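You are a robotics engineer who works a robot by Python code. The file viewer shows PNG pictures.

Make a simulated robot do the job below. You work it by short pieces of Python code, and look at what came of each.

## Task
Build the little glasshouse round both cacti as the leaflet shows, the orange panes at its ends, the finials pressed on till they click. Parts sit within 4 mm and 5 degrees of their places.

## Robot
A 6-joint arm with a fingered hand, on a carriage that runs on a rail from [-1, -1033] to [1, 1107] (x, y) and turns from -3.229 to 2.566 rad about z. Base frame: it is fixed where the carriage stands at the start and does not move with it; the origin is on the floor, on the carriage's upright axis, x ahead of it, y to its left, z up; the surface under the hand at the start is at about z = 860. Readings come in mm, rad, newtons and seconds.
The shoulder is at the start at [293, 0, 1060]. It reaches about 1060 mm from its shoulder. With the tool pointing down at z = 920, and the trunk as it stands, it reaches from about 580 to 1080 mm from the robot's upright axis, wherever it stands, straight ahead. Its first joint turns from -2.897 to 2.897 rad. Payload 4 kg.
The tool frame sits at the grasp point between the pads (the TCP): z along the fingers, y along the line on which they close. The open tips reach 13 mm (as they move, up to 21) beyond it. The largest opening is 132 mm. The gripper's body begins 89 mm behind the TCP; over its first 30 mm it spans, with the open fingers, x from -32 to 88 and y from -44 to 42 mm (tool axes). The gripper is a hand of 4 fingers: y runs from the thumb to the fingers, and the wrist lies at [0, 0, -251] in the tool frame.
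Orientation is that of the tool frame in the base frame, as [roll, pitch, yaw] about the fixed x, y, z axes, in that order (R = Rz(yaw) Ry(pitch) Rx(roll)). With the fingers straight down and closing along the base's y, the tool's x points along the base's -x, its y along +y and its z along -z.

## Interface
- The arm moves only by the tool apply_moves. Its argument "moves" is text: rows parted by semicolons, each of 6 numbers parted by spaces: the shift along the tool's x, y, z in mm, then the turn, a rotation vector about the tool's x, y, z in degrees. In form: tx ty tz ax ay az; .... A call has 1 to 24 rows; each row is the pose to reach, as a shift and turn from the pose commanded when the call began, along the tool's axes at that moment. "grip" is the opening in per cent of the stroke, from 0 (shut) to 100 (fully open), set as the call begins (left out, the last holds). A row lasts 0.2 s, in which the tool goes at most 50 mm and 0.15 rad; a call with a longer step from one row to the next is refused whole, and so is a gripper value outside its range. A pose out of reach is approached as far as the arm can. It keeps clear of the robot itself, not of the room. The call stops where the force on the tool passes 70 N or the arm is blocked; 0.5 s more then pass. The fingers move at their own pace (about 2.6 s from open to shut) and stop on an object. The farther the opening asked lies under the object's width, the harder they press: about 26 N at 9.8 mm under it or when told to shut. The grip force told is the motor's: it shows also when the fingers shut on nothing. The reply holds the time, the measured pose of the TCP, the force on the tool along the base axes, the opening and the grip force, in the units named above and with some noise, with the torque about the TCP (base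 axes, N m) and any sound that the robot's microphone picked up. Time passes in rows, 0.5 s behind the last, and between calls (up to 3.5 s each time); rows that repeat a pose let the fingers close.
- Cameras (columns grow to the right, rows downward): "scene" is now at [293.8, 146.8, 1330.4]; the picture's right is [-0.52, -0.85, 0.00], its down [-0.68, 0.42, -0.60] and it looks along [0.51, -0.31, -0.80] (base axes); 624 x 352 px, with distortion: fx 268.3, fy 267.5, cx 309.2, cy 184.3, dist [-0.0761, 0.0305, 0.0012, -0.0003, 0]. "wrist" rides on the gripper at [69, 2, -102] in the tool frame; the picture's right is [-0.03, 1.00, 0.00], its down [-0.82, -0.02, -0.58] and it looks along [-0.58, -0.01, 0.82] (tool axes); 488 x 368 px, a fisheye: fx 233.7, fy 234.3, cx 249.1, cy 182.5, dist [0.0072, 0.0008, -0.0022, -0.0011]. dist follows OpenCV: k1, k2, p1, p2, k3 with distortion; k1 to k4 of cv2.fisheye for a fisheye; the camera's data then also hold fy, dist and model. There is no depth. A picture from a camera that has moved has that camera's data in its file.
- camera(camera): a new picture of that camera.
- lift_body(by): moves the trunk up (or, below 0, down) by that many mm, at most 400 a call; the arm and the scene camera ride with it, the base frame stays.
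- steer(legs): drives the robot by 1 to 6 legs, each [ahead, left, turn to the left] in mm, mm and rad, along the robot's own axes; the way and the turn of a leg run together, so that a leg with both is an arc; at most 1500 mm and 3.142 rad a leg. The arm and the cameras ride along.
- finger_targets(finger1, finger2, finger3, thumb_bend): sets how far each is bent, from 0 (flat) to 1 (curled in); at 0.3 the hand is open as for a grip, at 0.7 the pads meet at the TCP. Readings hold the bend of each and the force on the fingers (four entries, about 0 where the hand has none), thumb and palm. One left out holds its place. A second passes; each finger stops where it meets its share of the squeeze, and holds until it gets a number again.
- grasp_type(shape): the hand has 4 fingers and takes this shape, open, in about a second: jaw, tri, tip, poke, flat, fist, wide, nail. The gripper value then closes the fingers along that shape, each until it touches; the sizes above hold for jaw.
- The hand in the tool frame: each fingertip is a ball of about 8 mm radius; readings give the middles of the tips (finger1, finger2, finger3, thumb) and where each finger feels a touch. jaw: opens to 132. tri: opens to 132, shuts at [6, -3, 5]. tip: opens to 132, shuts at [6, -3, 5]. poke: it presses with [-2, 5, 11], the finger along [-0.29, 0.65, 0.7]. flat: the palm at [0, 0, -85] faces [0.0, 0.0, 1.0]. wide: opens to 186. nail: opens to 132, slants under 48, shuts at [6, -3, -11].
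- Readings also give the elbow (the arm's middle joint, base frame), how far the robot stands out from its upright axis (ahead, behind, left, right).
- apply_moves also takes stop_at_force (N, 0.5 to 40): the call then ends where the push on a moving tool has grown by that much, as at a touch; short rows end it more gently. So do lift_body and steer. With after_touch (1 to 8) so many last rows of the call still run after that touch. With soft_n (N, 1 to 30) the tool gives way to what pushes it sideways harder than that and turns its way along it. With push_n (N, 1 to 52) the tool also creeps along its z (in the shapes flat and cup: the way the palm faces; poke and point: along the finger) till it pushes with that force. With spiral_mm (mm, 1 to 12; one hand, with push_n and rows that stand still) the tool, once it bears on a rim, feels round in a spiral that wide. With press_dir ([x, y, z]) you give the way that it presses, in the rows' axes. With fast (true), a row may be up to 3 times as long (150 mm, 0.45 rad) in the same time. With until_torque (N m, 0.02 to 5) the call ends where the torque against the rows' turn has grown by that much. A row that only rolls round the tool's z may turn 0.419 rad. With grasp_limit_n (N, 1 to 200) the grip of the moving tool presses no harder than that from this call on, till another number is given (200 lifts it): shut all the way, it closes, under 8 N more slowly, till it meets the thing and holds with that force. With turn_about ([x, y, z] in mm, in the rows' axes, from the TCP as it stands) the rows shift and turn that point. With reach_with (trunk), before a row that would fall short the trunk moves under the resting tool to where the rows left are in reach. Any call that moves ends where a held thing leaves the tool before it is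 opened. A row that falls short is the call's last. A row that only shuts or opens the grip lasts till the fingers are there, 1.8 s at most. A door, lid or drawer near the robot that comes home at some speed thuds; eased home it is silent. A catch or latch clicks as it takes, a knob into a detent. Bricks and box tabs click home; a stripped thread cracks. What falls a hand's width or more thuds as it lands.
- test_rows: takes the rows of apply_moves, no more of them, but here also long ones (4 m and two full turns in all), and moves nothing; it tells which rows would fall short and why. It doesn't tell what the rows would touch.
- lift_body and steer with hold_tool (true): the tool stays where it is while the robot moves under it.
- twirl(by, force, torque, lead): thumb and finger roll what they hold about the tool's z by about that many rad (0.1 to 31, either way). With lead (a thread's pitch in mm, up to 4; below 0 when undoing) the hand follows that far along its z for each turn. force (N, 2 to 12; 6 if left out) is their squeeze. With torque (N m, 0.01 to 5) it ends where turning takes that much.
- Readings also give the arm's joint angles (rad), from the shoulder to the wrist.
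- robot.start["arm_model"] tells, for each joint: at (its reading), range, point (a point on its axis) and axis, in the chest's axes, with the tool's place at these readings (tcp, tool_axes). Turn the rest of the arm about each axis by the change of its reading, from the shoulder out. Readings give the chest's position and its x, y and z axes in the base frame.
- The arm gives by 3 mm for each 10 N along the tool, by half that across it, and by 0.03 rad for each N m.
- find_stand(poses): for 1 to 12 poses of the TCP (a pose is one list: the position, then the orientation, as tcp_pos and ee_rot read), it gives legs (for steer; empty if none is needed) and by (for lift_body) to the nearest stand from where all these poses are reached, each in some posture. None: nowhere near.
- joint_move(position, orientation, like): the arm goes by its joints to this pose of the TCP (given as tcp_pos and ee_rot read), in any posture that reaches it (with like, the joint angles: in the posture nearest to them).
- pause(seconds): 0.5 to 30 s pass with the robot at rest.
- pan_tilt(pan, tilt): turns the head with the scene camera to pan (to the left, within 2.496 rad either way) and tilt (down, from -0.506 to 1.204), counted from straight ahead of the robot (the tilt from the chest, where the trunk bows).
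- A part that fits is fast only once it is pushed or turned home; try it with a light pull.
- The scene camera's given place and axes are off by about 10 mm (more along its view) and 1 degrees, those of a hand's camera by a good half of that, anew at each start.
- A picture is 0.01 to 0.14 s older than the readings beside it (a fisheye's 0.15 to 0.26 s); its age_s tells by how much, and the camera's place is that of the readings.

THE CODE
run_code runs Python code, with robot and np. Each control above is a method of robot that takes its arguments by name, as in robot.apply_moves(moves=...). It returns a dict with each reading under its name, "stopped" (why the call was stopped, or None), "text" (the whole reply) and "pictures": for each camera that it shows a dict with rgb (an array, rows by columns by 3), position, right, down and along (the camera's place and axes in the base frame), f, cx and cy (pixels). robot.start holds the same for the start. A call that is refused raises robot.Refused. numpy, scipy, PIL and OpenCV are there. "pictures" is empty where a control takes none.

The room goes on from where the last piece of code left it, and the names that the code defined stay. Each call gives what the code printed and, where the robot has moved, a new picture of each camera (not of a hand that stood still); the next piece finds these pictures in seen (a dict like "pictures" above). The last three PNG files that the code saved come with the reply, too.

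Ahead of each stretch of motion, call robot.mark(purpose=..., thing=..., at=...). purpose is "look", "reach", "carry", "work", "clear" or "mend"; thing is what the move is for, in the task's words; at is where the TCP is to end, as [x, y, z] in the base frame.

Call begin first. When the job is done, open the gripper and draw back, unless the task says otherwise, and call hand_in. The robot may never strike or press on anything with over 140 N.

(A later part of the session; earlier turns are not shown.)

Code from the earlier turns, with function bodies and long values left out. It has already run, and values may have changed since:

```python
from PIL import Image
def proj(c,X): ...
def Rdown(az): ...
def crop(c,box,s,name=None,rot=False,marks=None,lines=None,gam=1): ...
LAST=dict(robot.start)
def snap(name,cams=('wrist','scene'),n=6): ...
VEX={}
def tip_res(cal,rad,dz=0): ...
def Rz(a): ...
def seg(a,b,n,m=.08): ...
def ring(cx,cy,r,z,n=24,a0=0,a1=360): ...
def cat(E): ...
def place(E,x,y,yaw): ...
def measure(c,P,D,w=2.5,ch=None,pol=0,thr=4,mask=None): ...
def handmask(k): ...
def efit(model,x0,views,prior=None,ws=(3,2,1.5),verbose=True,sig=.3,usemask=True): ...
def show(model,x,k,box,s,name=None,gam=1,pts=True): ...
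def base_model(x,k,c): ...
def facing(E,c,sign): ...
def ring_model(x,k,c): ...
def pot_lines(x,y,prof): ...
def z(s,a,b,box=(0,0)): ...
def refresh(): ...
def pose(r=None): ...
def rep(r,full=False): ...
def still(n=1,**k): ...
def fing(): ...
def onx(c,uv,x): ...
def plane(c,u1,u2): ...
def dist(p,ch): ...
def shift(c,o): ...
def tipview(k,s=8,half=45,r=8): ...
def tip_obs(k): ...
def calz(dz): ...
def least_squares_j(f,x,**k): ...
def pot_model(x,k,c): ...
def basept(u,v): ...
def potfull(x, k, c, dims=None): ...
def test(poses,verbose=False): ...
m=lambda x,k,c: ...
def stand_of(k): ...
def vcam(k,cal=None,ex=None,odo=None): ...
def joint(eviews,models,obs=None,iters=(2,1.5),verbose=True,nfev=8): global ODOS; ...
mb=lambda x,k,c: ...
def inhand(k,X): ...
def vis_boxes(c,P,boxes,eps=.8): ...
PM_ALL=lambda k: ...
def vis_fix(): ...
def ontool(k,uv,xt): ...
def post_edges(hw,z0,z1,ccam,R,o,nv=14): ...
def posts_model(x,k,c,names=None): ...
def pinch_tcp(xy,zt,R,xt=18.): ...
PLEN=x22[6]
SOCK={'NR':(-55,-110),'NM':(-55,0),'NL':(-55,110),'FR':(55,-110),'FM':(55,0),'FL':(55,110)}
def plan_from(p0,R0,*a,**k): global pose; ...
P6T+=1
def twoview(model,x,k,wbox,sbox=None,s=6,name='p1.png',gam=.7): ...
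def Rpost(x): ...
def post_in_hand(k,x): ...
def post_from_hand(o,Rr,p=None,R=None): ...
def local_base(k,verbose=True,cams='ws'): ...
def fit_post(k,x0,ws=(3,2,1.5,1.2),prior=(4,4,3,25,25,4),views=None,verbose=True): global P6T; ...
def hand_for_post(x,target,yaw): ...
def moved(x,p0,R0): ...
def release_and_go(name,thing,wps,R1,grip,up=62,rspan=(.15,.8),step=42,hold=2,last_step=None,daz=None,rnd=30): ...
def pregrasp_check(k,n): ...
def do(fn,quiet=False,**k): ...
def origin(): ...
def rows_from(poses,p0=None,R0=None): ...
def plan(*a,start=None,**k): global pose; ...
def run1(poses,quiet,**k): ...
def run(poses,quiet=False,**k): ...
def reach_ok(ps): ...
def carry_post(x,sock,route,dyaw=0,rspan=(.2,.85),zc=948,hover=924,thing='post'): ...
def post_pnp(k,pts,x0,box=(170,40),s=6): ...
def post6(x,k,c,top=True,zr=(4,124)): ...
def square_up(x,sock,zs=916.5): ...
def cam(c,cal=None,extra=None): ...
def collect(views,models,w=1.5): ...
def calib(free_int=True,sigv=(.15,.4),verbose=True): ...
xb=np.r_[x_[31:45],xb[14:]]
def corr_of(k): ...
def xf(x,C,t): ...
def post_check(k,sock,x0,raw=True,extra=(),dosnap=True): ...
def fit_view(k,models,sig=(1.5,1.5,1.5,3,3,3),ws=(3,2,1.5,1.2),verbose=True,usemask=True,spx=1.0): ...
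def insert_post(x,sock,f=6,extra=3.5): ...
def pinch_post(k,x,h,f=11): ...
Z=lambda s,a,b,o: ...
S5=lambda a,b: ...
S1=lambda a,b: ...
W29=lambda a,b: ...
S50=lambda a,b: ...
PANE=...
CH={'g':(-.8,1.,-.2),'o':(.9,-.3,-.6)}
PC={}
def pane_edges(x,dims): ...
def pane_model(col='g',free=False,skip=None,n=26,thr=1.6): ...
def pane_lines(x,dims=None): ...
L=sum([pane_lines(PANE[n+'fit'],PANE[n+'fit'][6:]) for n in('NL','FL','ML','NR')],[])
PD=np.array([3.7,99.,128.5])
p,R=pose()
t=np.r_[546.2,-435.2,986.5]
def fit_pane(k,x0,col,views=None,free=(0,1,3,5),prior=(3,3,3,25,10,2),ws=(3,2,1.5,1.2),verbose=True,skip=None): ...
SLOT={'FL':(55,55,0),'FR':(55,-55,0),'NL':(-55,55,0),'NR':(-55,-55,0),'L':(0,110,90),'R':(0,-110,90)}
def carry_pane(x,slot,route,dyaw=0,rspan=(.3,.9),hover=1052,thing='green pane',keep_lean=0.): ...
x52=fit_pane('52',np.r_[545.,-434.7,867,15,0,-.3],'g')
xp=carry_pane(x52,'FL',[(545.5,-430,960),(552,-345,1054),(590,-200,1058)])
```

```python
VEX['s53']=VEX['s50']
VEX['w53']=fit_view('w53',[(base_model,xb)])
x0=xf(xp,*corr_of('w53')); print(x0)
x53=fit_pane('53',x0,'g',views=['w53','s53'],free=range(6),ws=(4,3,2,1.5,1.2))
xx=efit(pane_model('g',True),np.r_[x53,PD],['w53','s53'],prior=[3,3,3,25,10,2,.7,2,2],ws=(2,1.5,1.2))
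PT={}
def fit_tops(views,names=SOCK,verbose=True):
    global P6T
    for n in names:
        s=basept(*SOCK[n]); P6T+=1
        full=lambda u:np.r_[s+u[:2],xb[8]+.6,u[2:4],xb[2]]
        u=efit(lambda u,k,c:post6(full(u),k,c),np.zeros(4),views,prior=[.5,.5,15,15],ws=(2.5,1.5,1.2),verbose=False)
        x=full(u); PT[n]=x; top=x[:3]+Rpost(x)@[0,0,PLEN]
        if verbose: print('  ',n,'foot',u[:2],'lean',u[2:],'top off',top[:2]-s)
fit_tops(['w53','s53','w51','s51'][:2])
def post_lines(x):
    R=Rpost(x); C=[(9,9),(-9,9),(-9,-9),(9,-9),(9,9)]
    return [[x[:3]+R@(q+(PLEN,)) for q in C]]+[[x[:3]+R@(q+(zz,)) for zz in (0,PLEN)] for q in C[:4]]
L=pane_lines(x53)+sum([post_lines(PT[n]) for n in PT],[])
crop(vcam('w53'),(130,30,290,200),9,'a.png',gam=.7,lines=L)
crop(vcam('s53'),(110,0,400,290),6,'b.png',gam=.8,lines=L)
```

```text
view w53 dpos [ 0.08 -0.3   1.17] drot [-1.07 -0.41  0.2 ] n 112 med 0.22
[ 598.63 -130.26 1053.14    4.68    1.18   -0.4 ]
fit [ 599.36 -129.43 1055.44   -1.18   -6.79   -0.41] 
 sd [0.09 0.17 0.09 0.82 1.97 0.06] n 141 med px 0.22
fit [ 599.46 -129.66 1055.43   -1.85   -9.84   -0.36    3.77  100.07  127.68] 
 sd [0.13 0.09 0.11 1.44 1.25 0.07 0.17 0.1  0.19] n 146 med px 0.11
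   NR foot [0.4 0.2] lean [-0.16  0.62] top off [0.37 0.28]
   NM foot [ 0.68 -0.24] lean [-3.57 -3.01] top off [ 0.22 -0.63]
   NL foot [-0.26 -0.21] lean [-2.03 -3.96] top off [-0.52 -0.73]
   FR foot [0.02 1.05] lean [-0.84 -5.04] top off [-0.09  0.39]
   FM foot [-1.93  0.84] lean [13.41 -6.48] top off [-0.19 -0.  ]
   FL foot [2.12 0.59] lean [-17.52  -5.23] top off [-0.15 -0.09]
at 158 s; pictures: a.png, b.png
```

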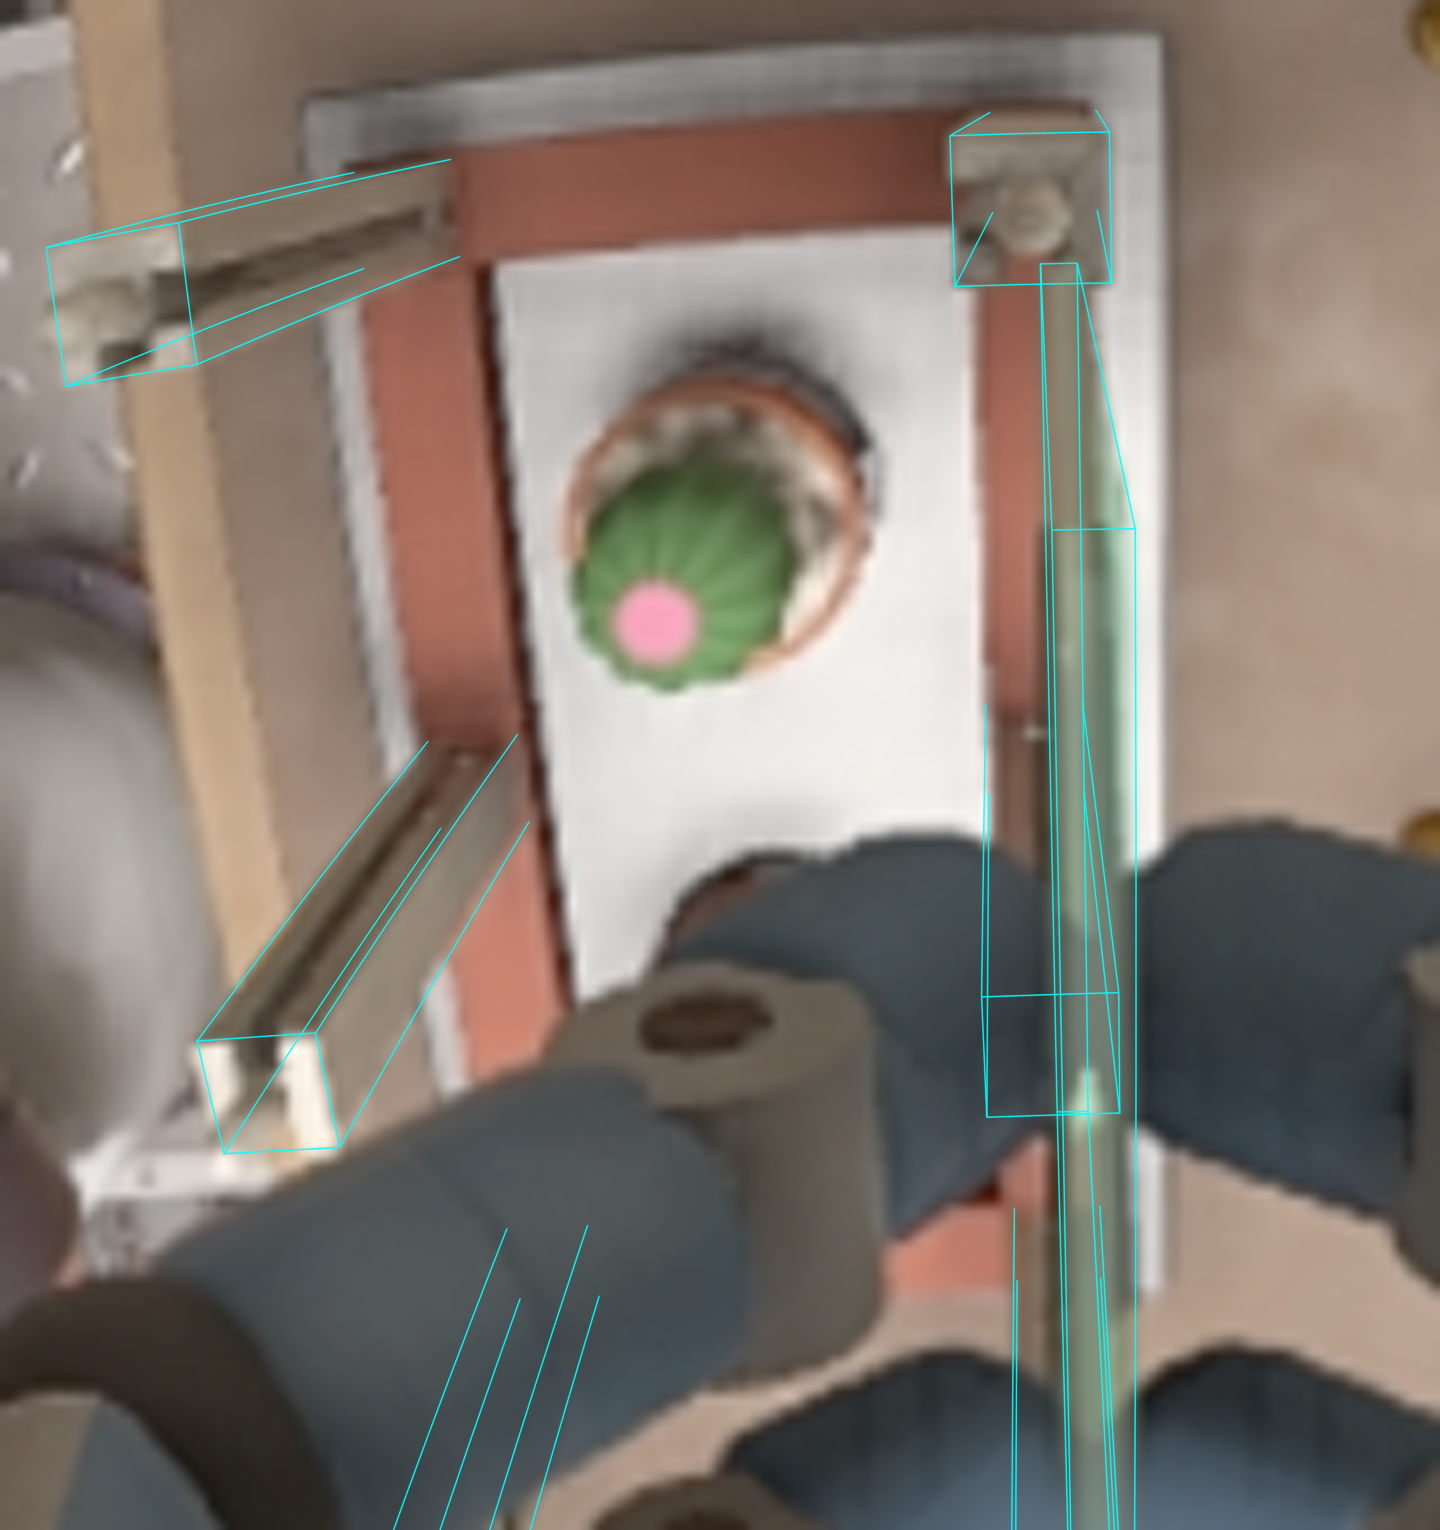

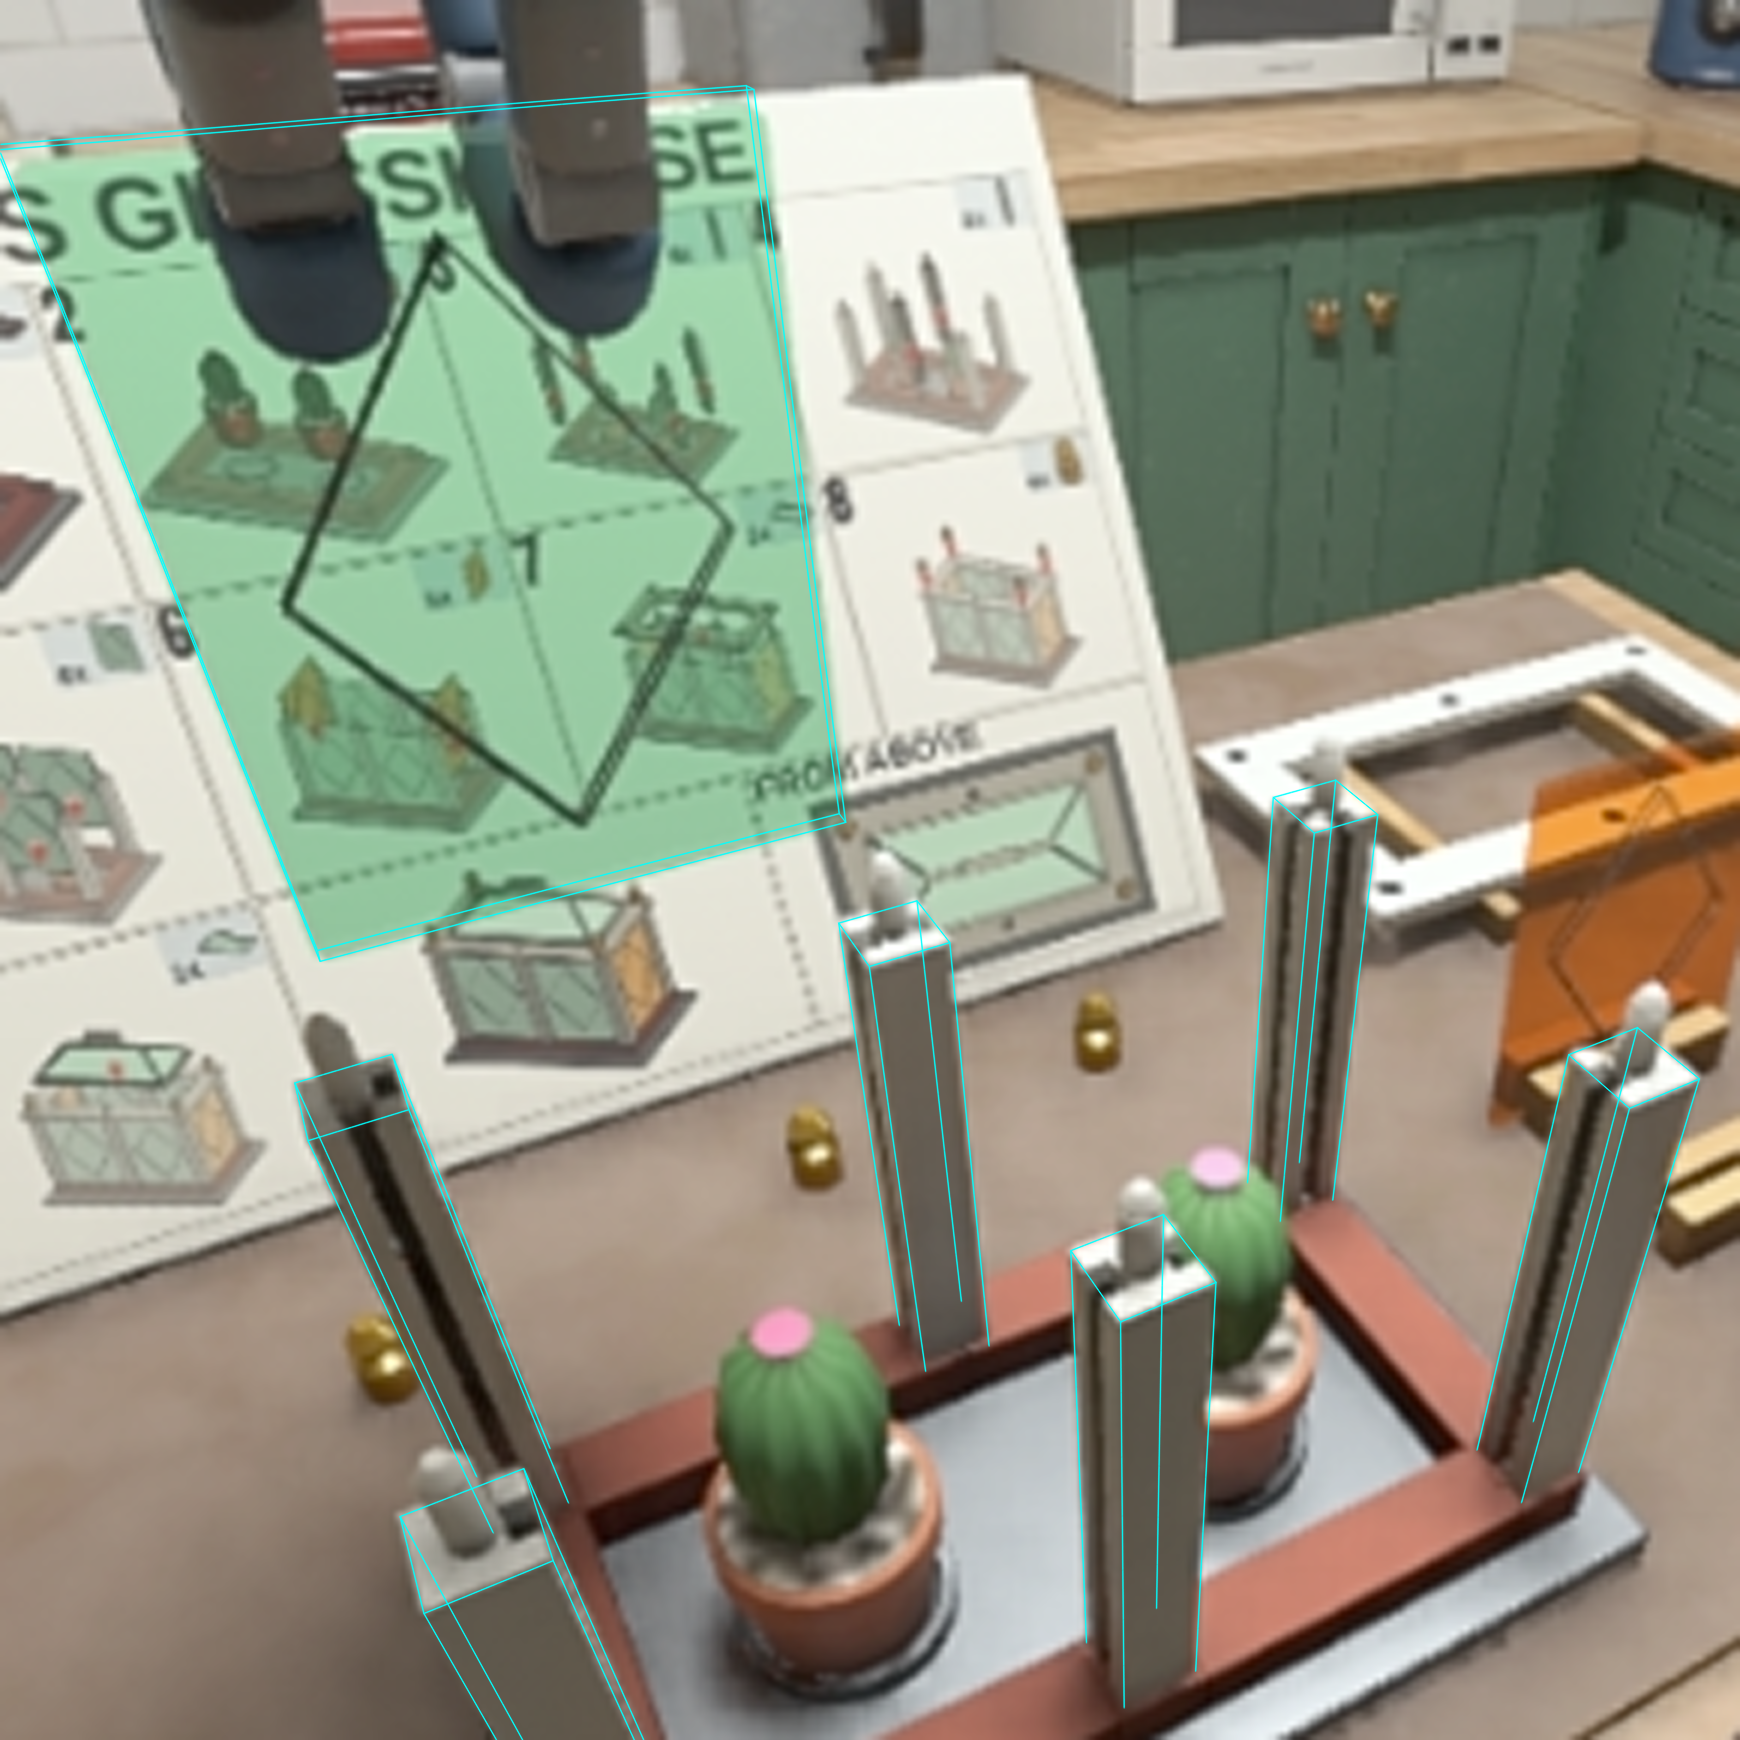

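```python
PD=np.array([3.75,100.,128.])
x53=fit_pane('53',xx[:6],'g',views=['w53','s53'],free=range(6),ws=(2,1.5,1.2))
def pane_target(x,slot):
    yaw=xb[2]+90*round((x[5]-xb[2])/90); return basept(*SLOT[slot][:2]),yaw
def pane_err(x,slot):
    s,yaw=pane_target(x,slot); print('   pane',x,'err',(x[:2]-s).round(2),'yaw err %.2f'%(x[5]-yaw))
def pane_square(x,slot,z1,z2):
    s,yaw=pane_target(x,slot); p0,R0=pose(); p1,R1=hand_for_post(x,[s[0],s[1],z1],yaw); print('   shift',p1-p0)
    robot.mark(purpose='work',thing='pane into its grooves',at=list(p1-[0,0,z1-xb[8]]))
    zs=np.linspace(0,z1-z2,int(np.ceil((z1-z2)/4.8))+1)
    run([(p1-[0,0,q],R1) for q in zs]+[(p1-[0,0,z1-z2],R1)]*2,stop_at_force=5)
    return moved(x,p0,R0)
def pane_check(k,slot,x0,col,raw=True,free=range(6),ws=(3,2,1.5,1.2),pics=True):
    snap(k); VEX['s'+k]=VEX['s50']; VEX['w'+k]=fit_view('w'+k,[(base_model,xb)])
    if raw: x0=xf(x0,*corr_of('w'+k))
    x=fit_pane(k,x0,col,views=['w'+k,'s'+k],free=free,ws=ws); pane_err(x,slot)
    if pics:
        a=crop(vcam('w'+k),(200,30,300,170),8,gam=.7); b=crop(vcam('w'+k),(200,30,300,170),8,gam=.7,lines=pane_lines(x)); Image.fromarray(np.hstack([a,b])).save('a.png')
        crop(vcam('s'+k),(110,0,440,352),4,'b.png',gam=.8,lines=pane_lines(x))
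    return x
xq=pane_square(x53,'FL',1050,1034)
x54=pane_check('54','FL',xq,'g',raw=False)
```

```text
fit [ 599.47 -129.65 1055.36   -2.01   -9.79   -0.37] 
 sd [0.08 0.09 0.11 0.77 1.22 0.06] n 146 med px 0.11
   shift [-2.21 -0.06 -5.35]
t 159.2 tcp [ 597.42 -131.03 1150.81] az 89.97 tilt [21.1, -11.8] F [0.1, -0.2, -1.5] T [0.01, 0.03, 0.01] gap 0.1 gf 15.8 stop None
    mean force: [0.54, -0.06, -1.4]
    touch: [[18.2, 2.6, 5.1], [-18.9, 2.2, 5.7], [-18.4, -0.8, 5.2], [17.9, -0.8, 4.6]]
   view w54 dpos [0.26 0.07 0.31] drot [ 0.11 -0.55  0.12] n 108 med 0.19
fit [ 599.04 -130.79 1033.63   -5.41    1.27   -0.28] 
 sd [0.1  0.09 0.11 0.91 1.22 0.06] n 143 med px 0.11
   pane [ 599.04 -130.79 1033.63   -5.41    1.27   -0.28] err [2.02 0.06] yaw err -0.07
at 159 s; pictures: scene, wrist, a.png, b.png
```

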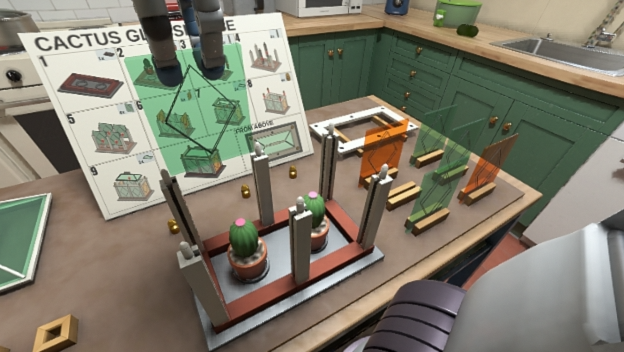

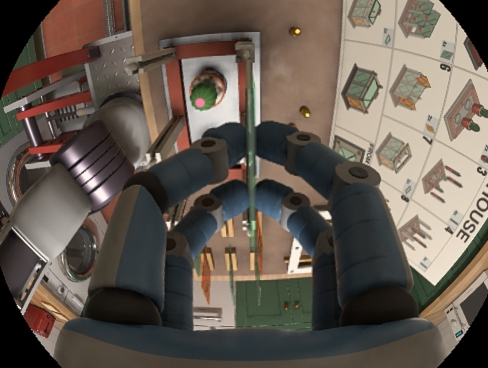

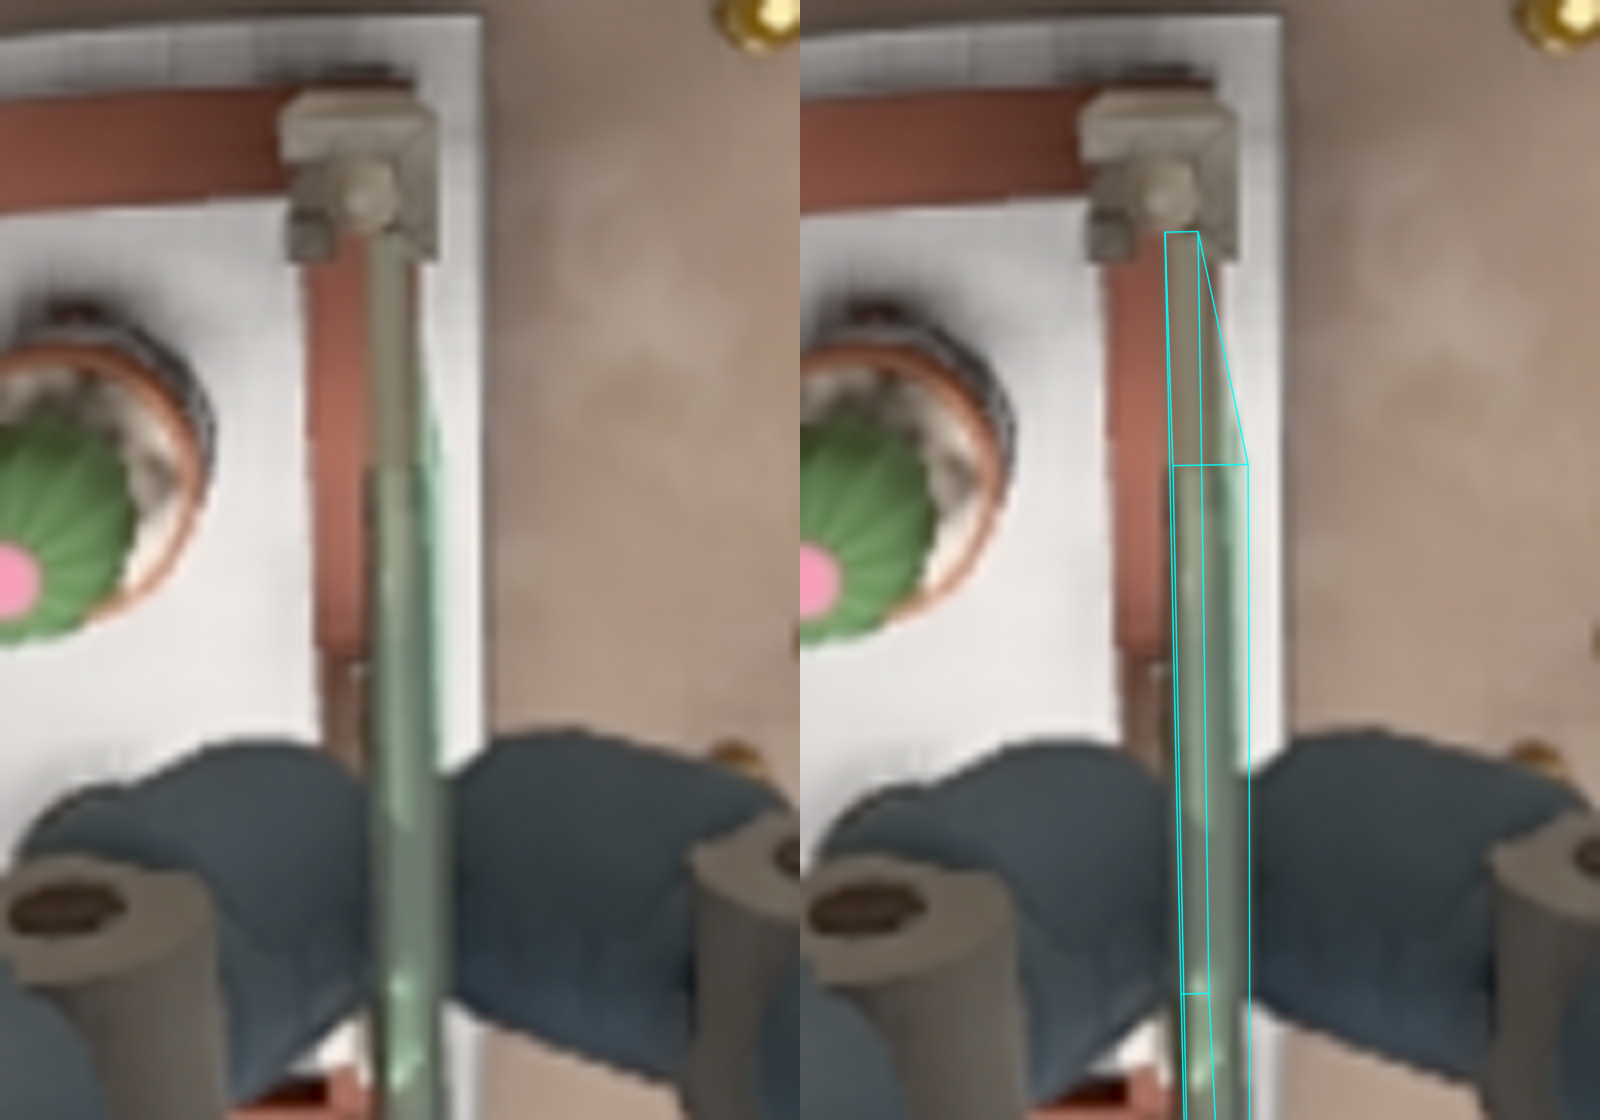

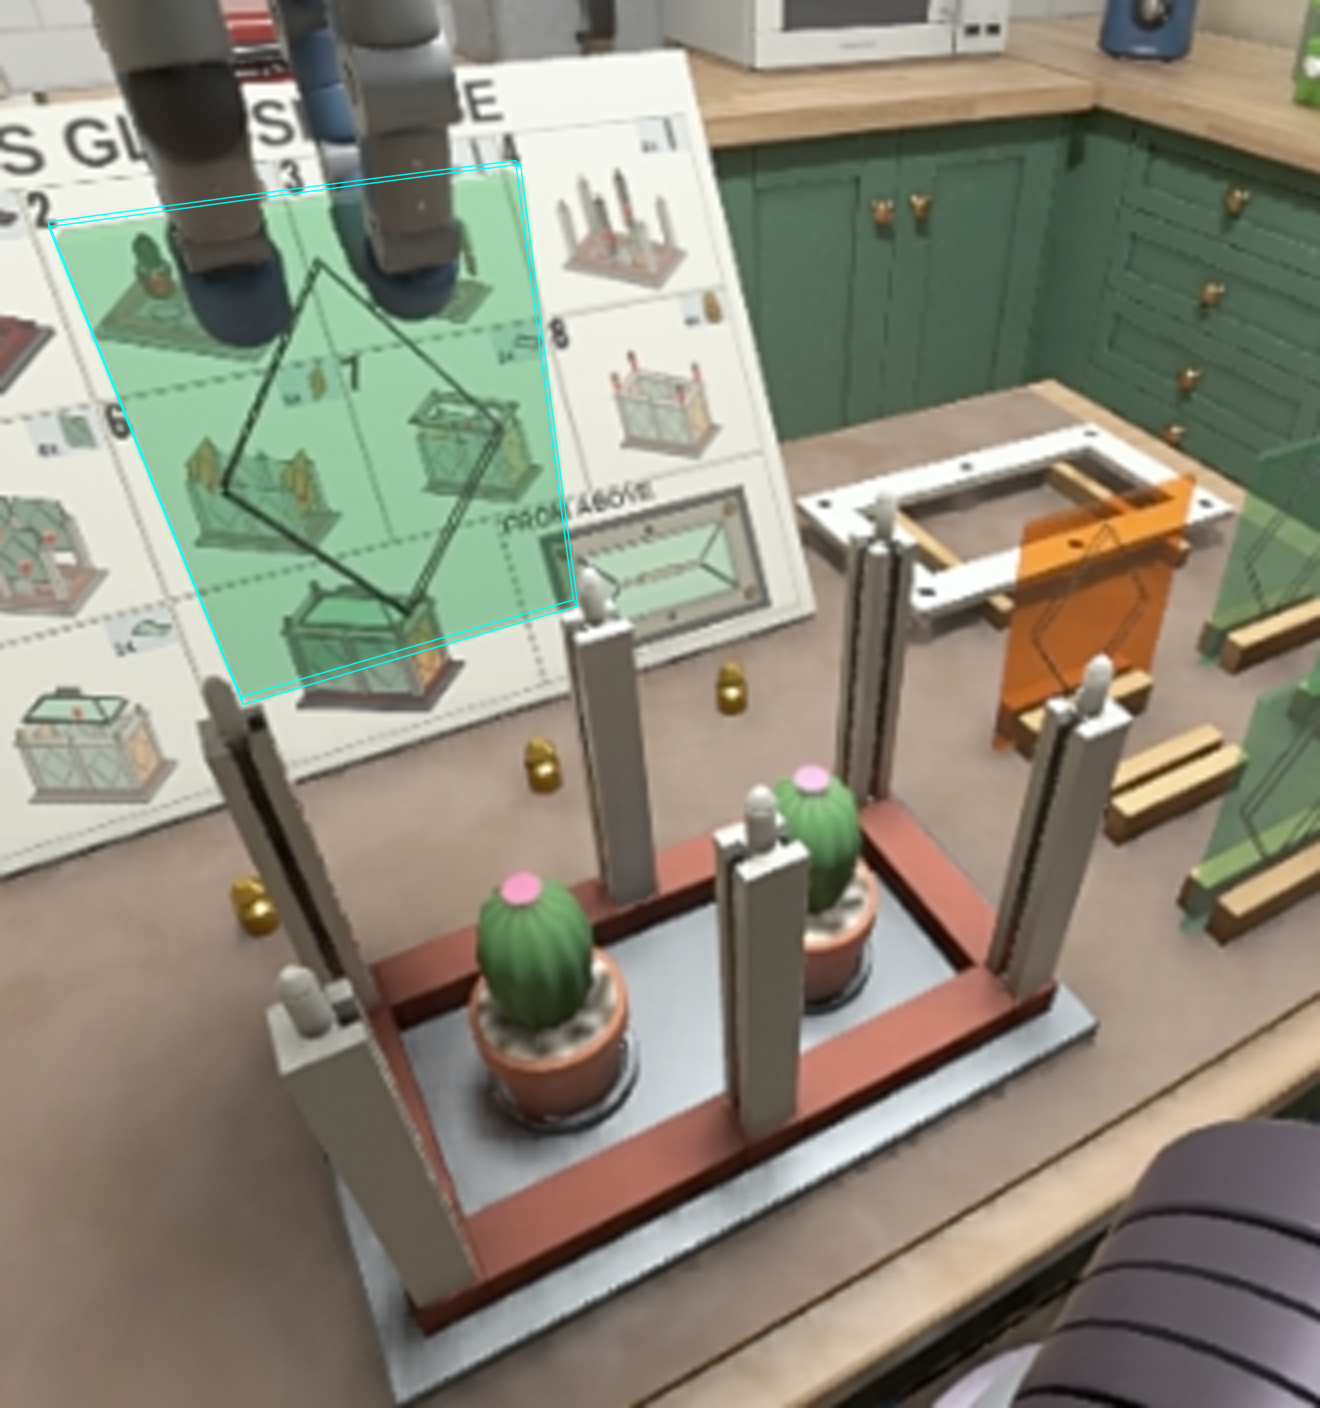

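```python
def pane_slide(x,slot,f=6,extra=3.5):
    s,yaw=pane_target(x,slot); p0,R0=pose(); z1=x[2]-2; p1,R1=hand_for_post(x,[s[0],s[1],z1],yaw); print('   shift',p1-p0)
    robot.mark(purpose='work',thing='pane into its grooves',at=list(p1-[0,0,z1-xb[8]]))
    D=z1-xb[8]; zs=np.r_[0,3,7,11.5,16,np.linspace(24,D-9,13),D-4.5,D-.5,D+extra]
    run([(p1-[0,0,q],R1) for q in zs],stop_at_force=f)
    print('   went down %.1f of %.1f'%(p0[2]-pose()[0][2],x[2]-xb[8])); return moved(x,p0,R0)
xq=pane_slide(x54,'FL'); fing()
x55=pane_check('55','FL',xq,'g',raw=False)
```

```text
shift [-1.38 -0.2  -1.99]
t 165.9 tcp [ 596.14 -131.87 1013.14] az 89.90 tilt [15.3, -9.5] F [0.0, 0.6, -0.6] T [-0.04, 0.0, 0.02] gap 0.1 gf 16.5 stop stopped in row 21: the force on the tool changed by as much as was asked; the commanded pose now lies on the row's line, as far along as the tool got
    touch: [[17.6, 3.0, 5.2], [-17.8, 3.2, 5.0], [-17.9, -1.7, 4.7], [18.9, -1.0, 5.1]]
    stopped in row 21: the force on the tool changed by as much as was asked; the commanded pose now lies on the row's line, as far along as the tool got
   went down 137.7 of 137.8
   tips [[17.5, 7.7, 5.2], [-18.0, 7.2, 4.6], [-18.6, -6.5, 4.4], [19.3, -5.7, 4.3]] ff [14.2, 15.5, 15.5, 0.0, 14.3, 0.0] bend [0.7, 0.7, 0.71, 0.71]
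   view w55 dpos [-0.7   1.54  0.47] drot [ 1.75  0.88 -0.37] n 69 med 0.14
fit [ 595.55 -134.76  897.78    1.83   -2.53   -0.32] 
 sd [0.11 0.18 0.28 0.94 2.24 0.09] n 78 med px 0.09
   pane [ 595.55 -134.76  897.78    1.83   -2.53   -0.32] err [-1.48 -3.91] yaw err -0.12
at 166 s; pictures: scene, wrist, a.png, b.png
```

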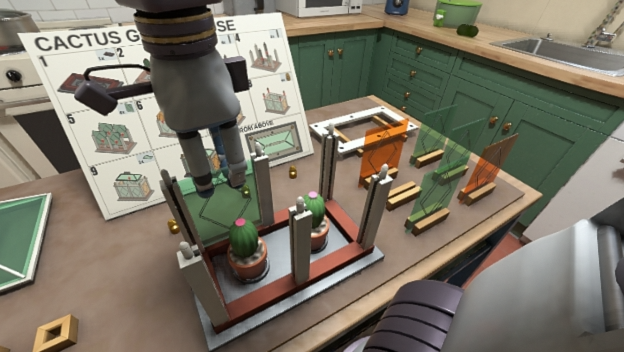

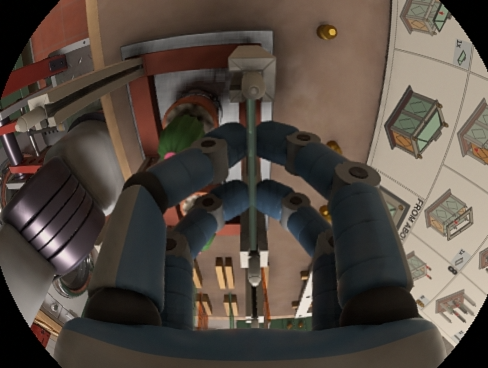

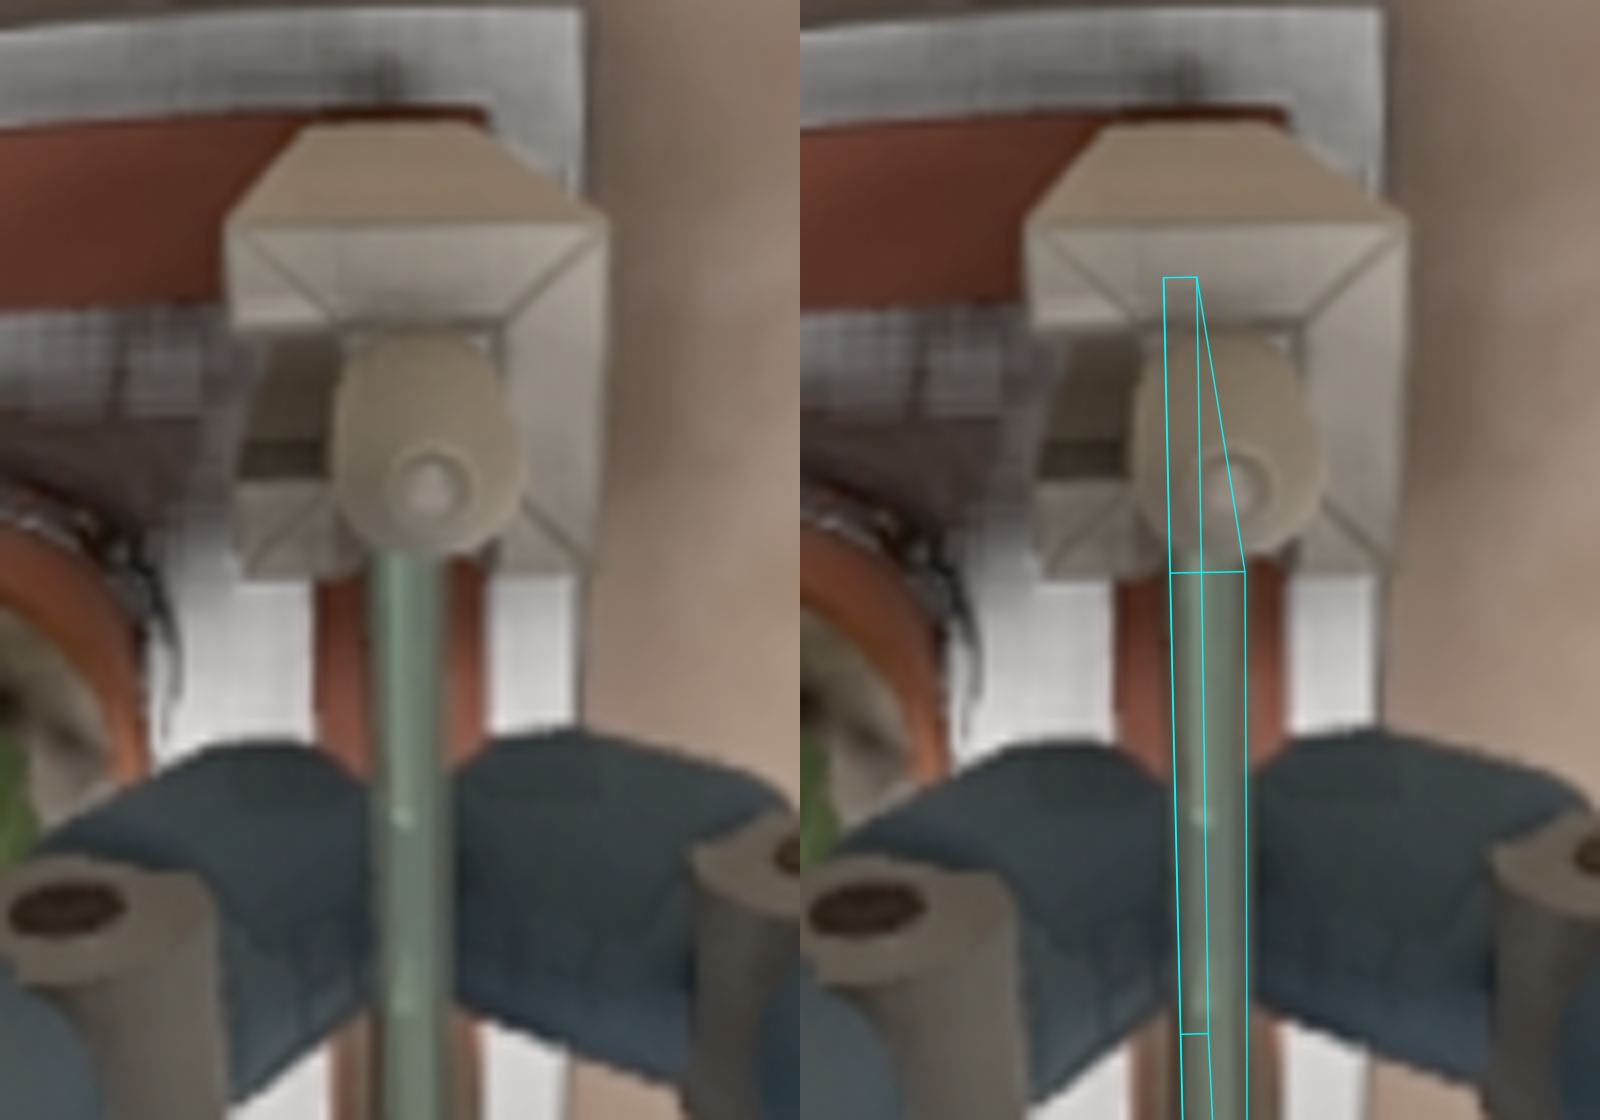

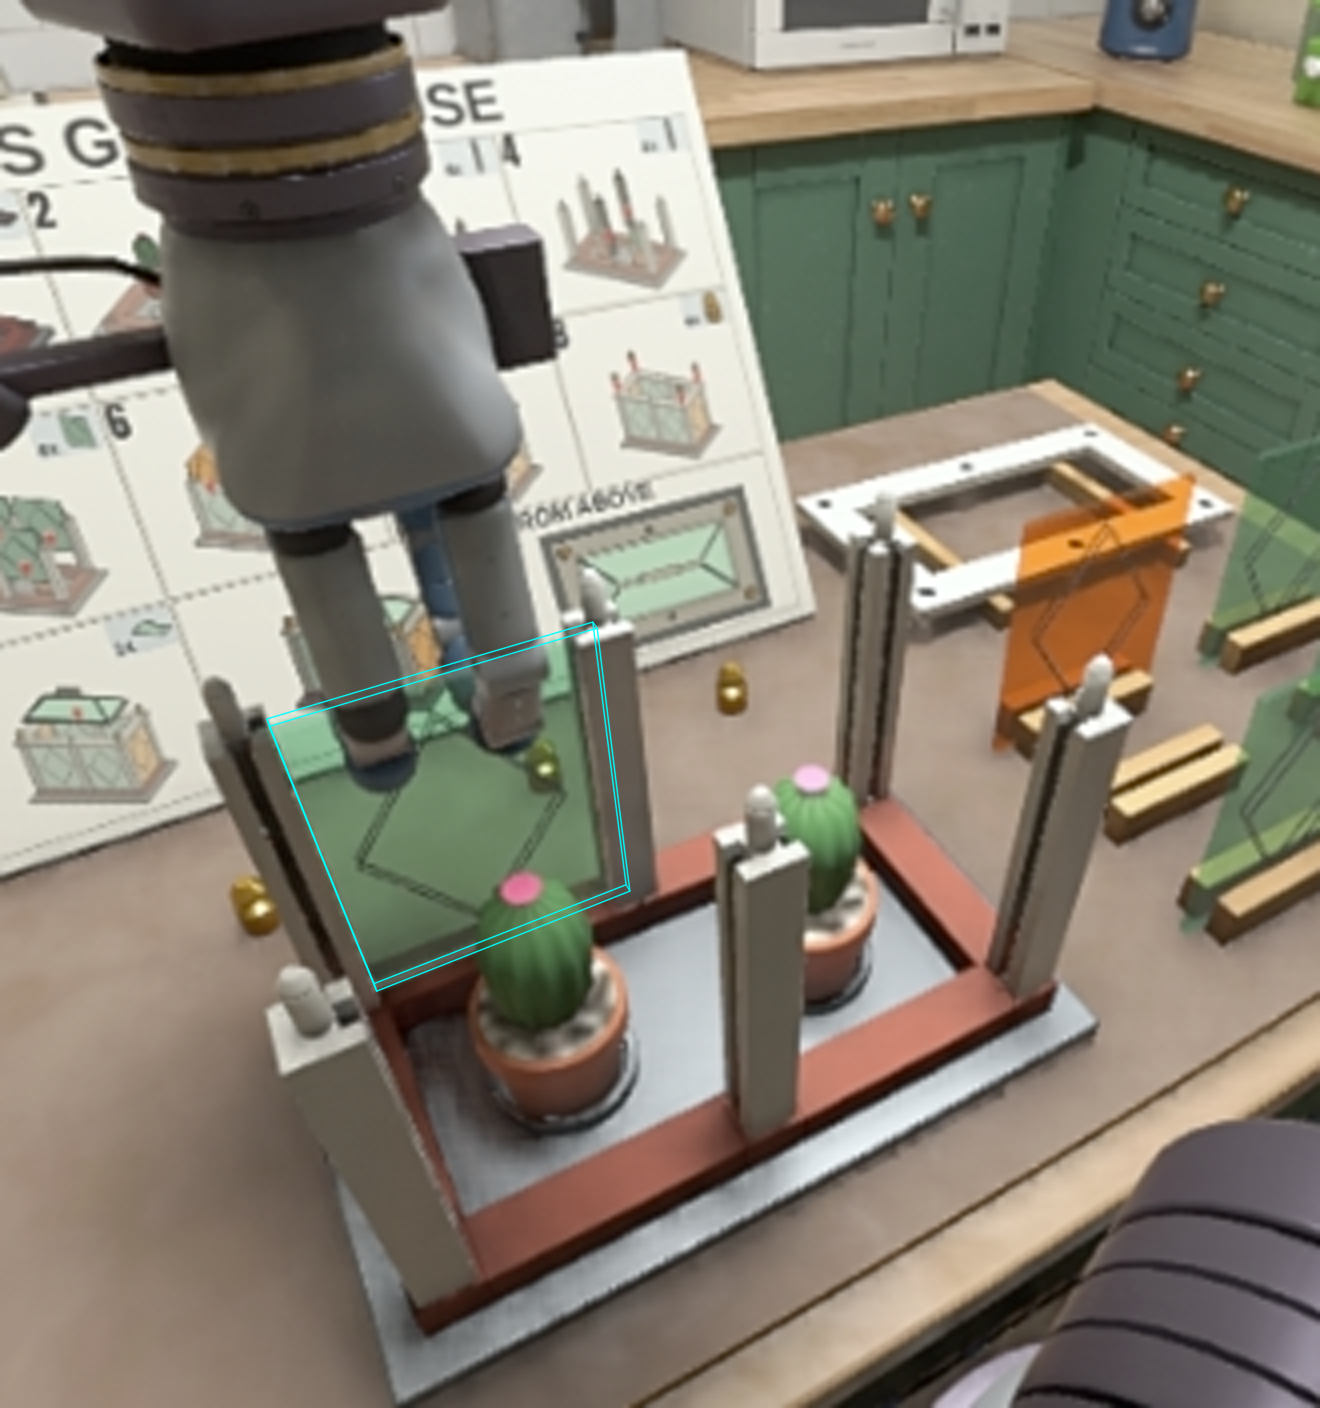

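```python
PANE.update({'NL':[481.8,-435.],'FL':[611.8,-435.5],'NR':[481.3,-579.8],'MR':[546.3,-580.],'FR':[611.5,-580.2]})
def reach_pane(n,route,k,col,az=89.8,name='green pane',thing='green pane',up=56,rspan=(.1,.8)):
    R1=Rdown(az); t=np.r_[PANE[n],986.]
    r=release_and_go(name,thing,[np.array(q,float) for q in route]+[np.r_[t[:2],1040],t],R1,24,up=up,rspan=rspan)
    snap(k); VEX['s'+k]=VEX['s50']
    x=fit_pane(k,np.r_[PANE[n][0]-.8,PANE[n][1],867.5,38,0,-.3],col,ws=(4,3,2,1.5,1.2))
    p,R=pose(); print('   pane',x,'hand',p)
    a=crop(vcam('w'+k),(200,30,300,260),6,gam=.7); b=crop(vcam('w'+k),(200,30,300,260),6,gam=.7,lines=pane_lines(x)); Image.fromarray(np.hstack([a,b])).save('a.png')
    return x
x56=reach_pane('FR',[(600,-330,1070)],'56','g')
```

```text
t 171.7 tcp [ 612.34 -577.56  987.89] az 89.98 tilt [-0.5, 1.4] F [0.2, 0.6, 0.1] T [0.0, -0.05, 0.01] gap 32.5 gf 0.1 stop None
    mean force: [0.24, 0.05, -0.12]
fit [ 608.55 -580.32   48.94   -0.3 ] 
 sd [0.09 0.21 0.76 0.06] n 103 med px 0.18
   pane [ 608.55 -580.32  867.5    48.94    0.     -0.3 ] hand [ 612.34 -577.56  987.89]
at 172 s; pictures: scene, wrist, a.png
```

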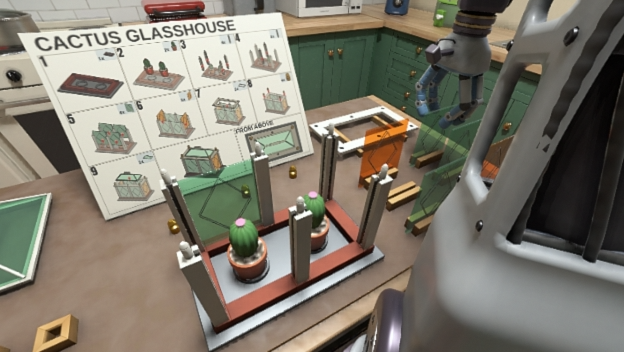

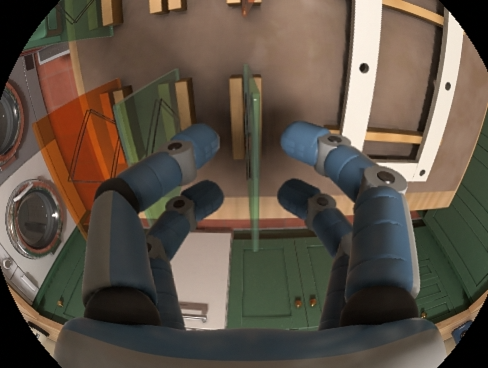

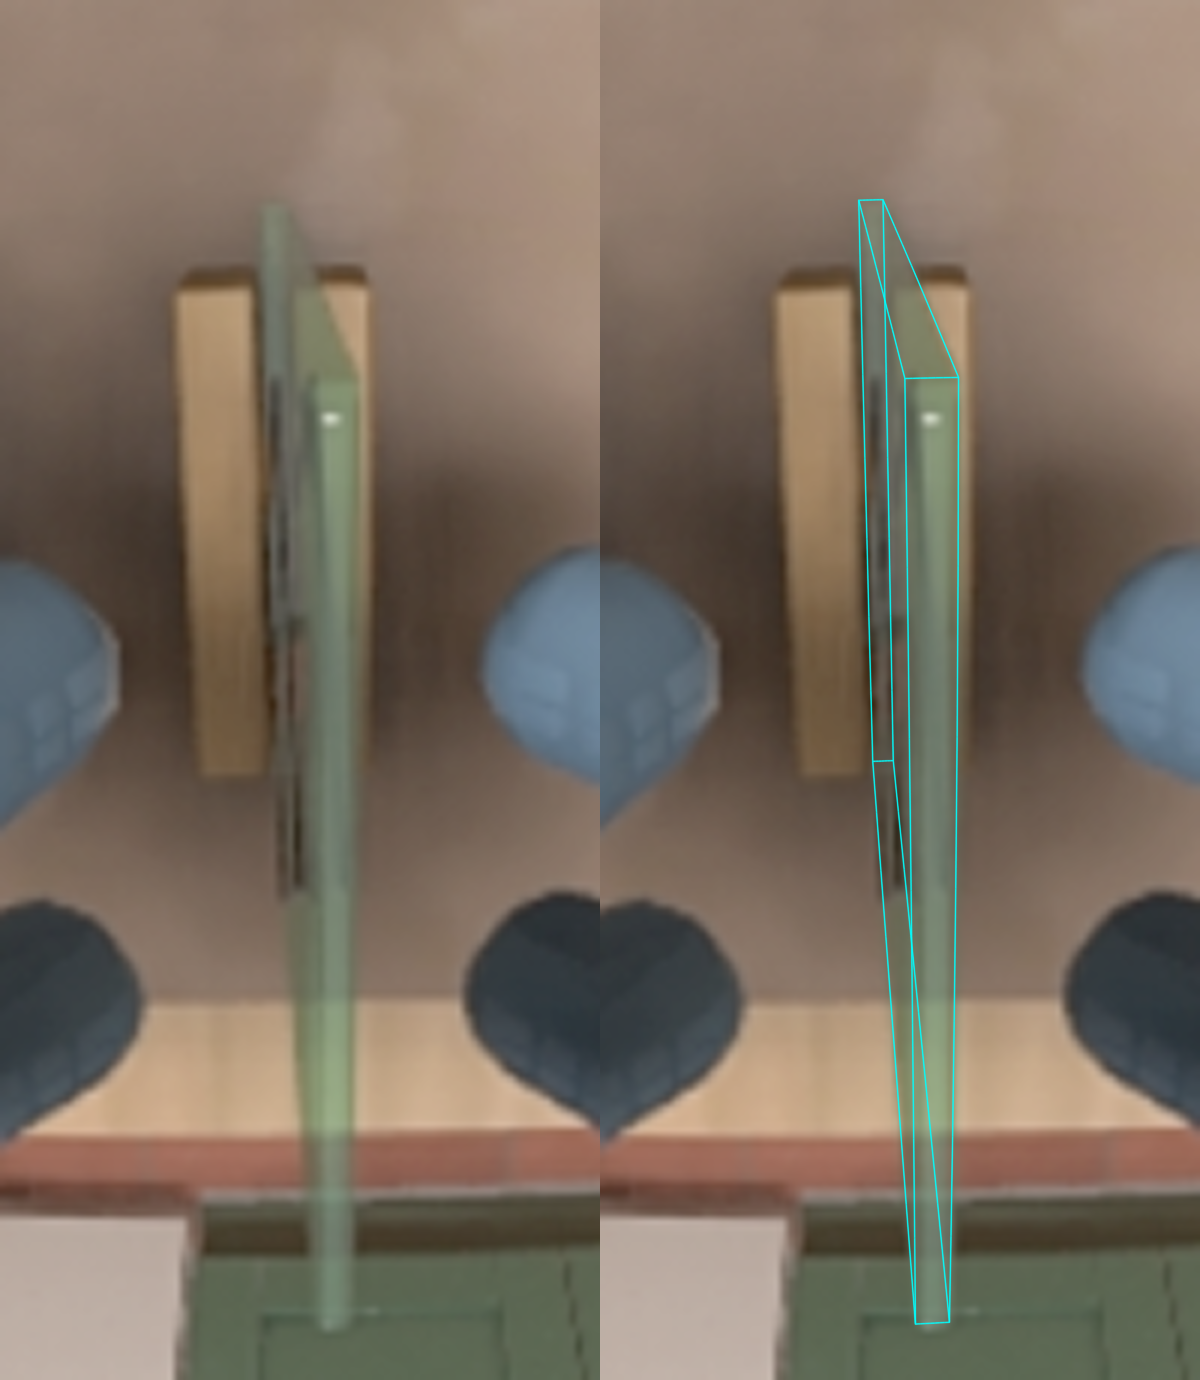

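```python
def grip_pane(k,x,col,thing='green pane'):
    p,R=pose(); t=np.r_[x[0]+.2,x[1],p[2]]
    robot.mark(purpose='reach',thing=thing,at=list(t))
    r=run([(t,R)]*10,grip=0,grasp_limit_n=16)
    if min(np.array(LAST['finger forces'])[[0,1,2,4]])<9: still(2)
    fing(); snap(k); VEX['s'+k]=VEX['s50']; p,R=pose()
    x=fit_pane(k,np.r_[x[:2],868.5,(p[0]+.7-x[0])/.115,0,x[5]],col); print('   pane',x)
    a=crop(vcam('w'+k),(200,30,300,260),5,gam=.7); b=crop(vcam('w'+k),(200,30,300,260),5,gam=.7,lines=pane_lines(x)); Image.fromarray(np.hstack([a,b])).save('a.png')
    return x
x57=grip_pane('57',x56,'g')
```

```text
t 173.7 tcp [ 609.55 -581.14  986.87] az 90.09 tilt [-0.8, 1.4] F [-0.4, 0.0, -0.1] T [-0.01, 0.0, -0.01] gap 0.0 gf 16.0 stop None
    mean force: [-0.16, -0.05, 0.21]
    touch: [[18.4, 3.0, 5.8], [-17.3, 2.6, 4.9], [-18.1, -0.9, 4.9], [17.8, -1.6, 4.8]]
   tips [[18.0, 8.1, 5.6], [-17.7, 7.3, 5.3], [-18.4, -5.8, 5.2], [18.3, -6.0, 5.9]] ff [15.2, 14.2, 14.4, 0.0, 15.3, 0.0] bend [0.7, 0.7, 0.71, 0.7]
fit [ 608.92 -580.25   10.79   -0.5 ] 
 sd [0.08 0.17 0.83 0.06] n 76 med px 0.15
   pane [ 608.92 -580.25  868.5    10.79    0.     -0.5 ]
at 174 s; pictures: scene, wrist, a.png
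```

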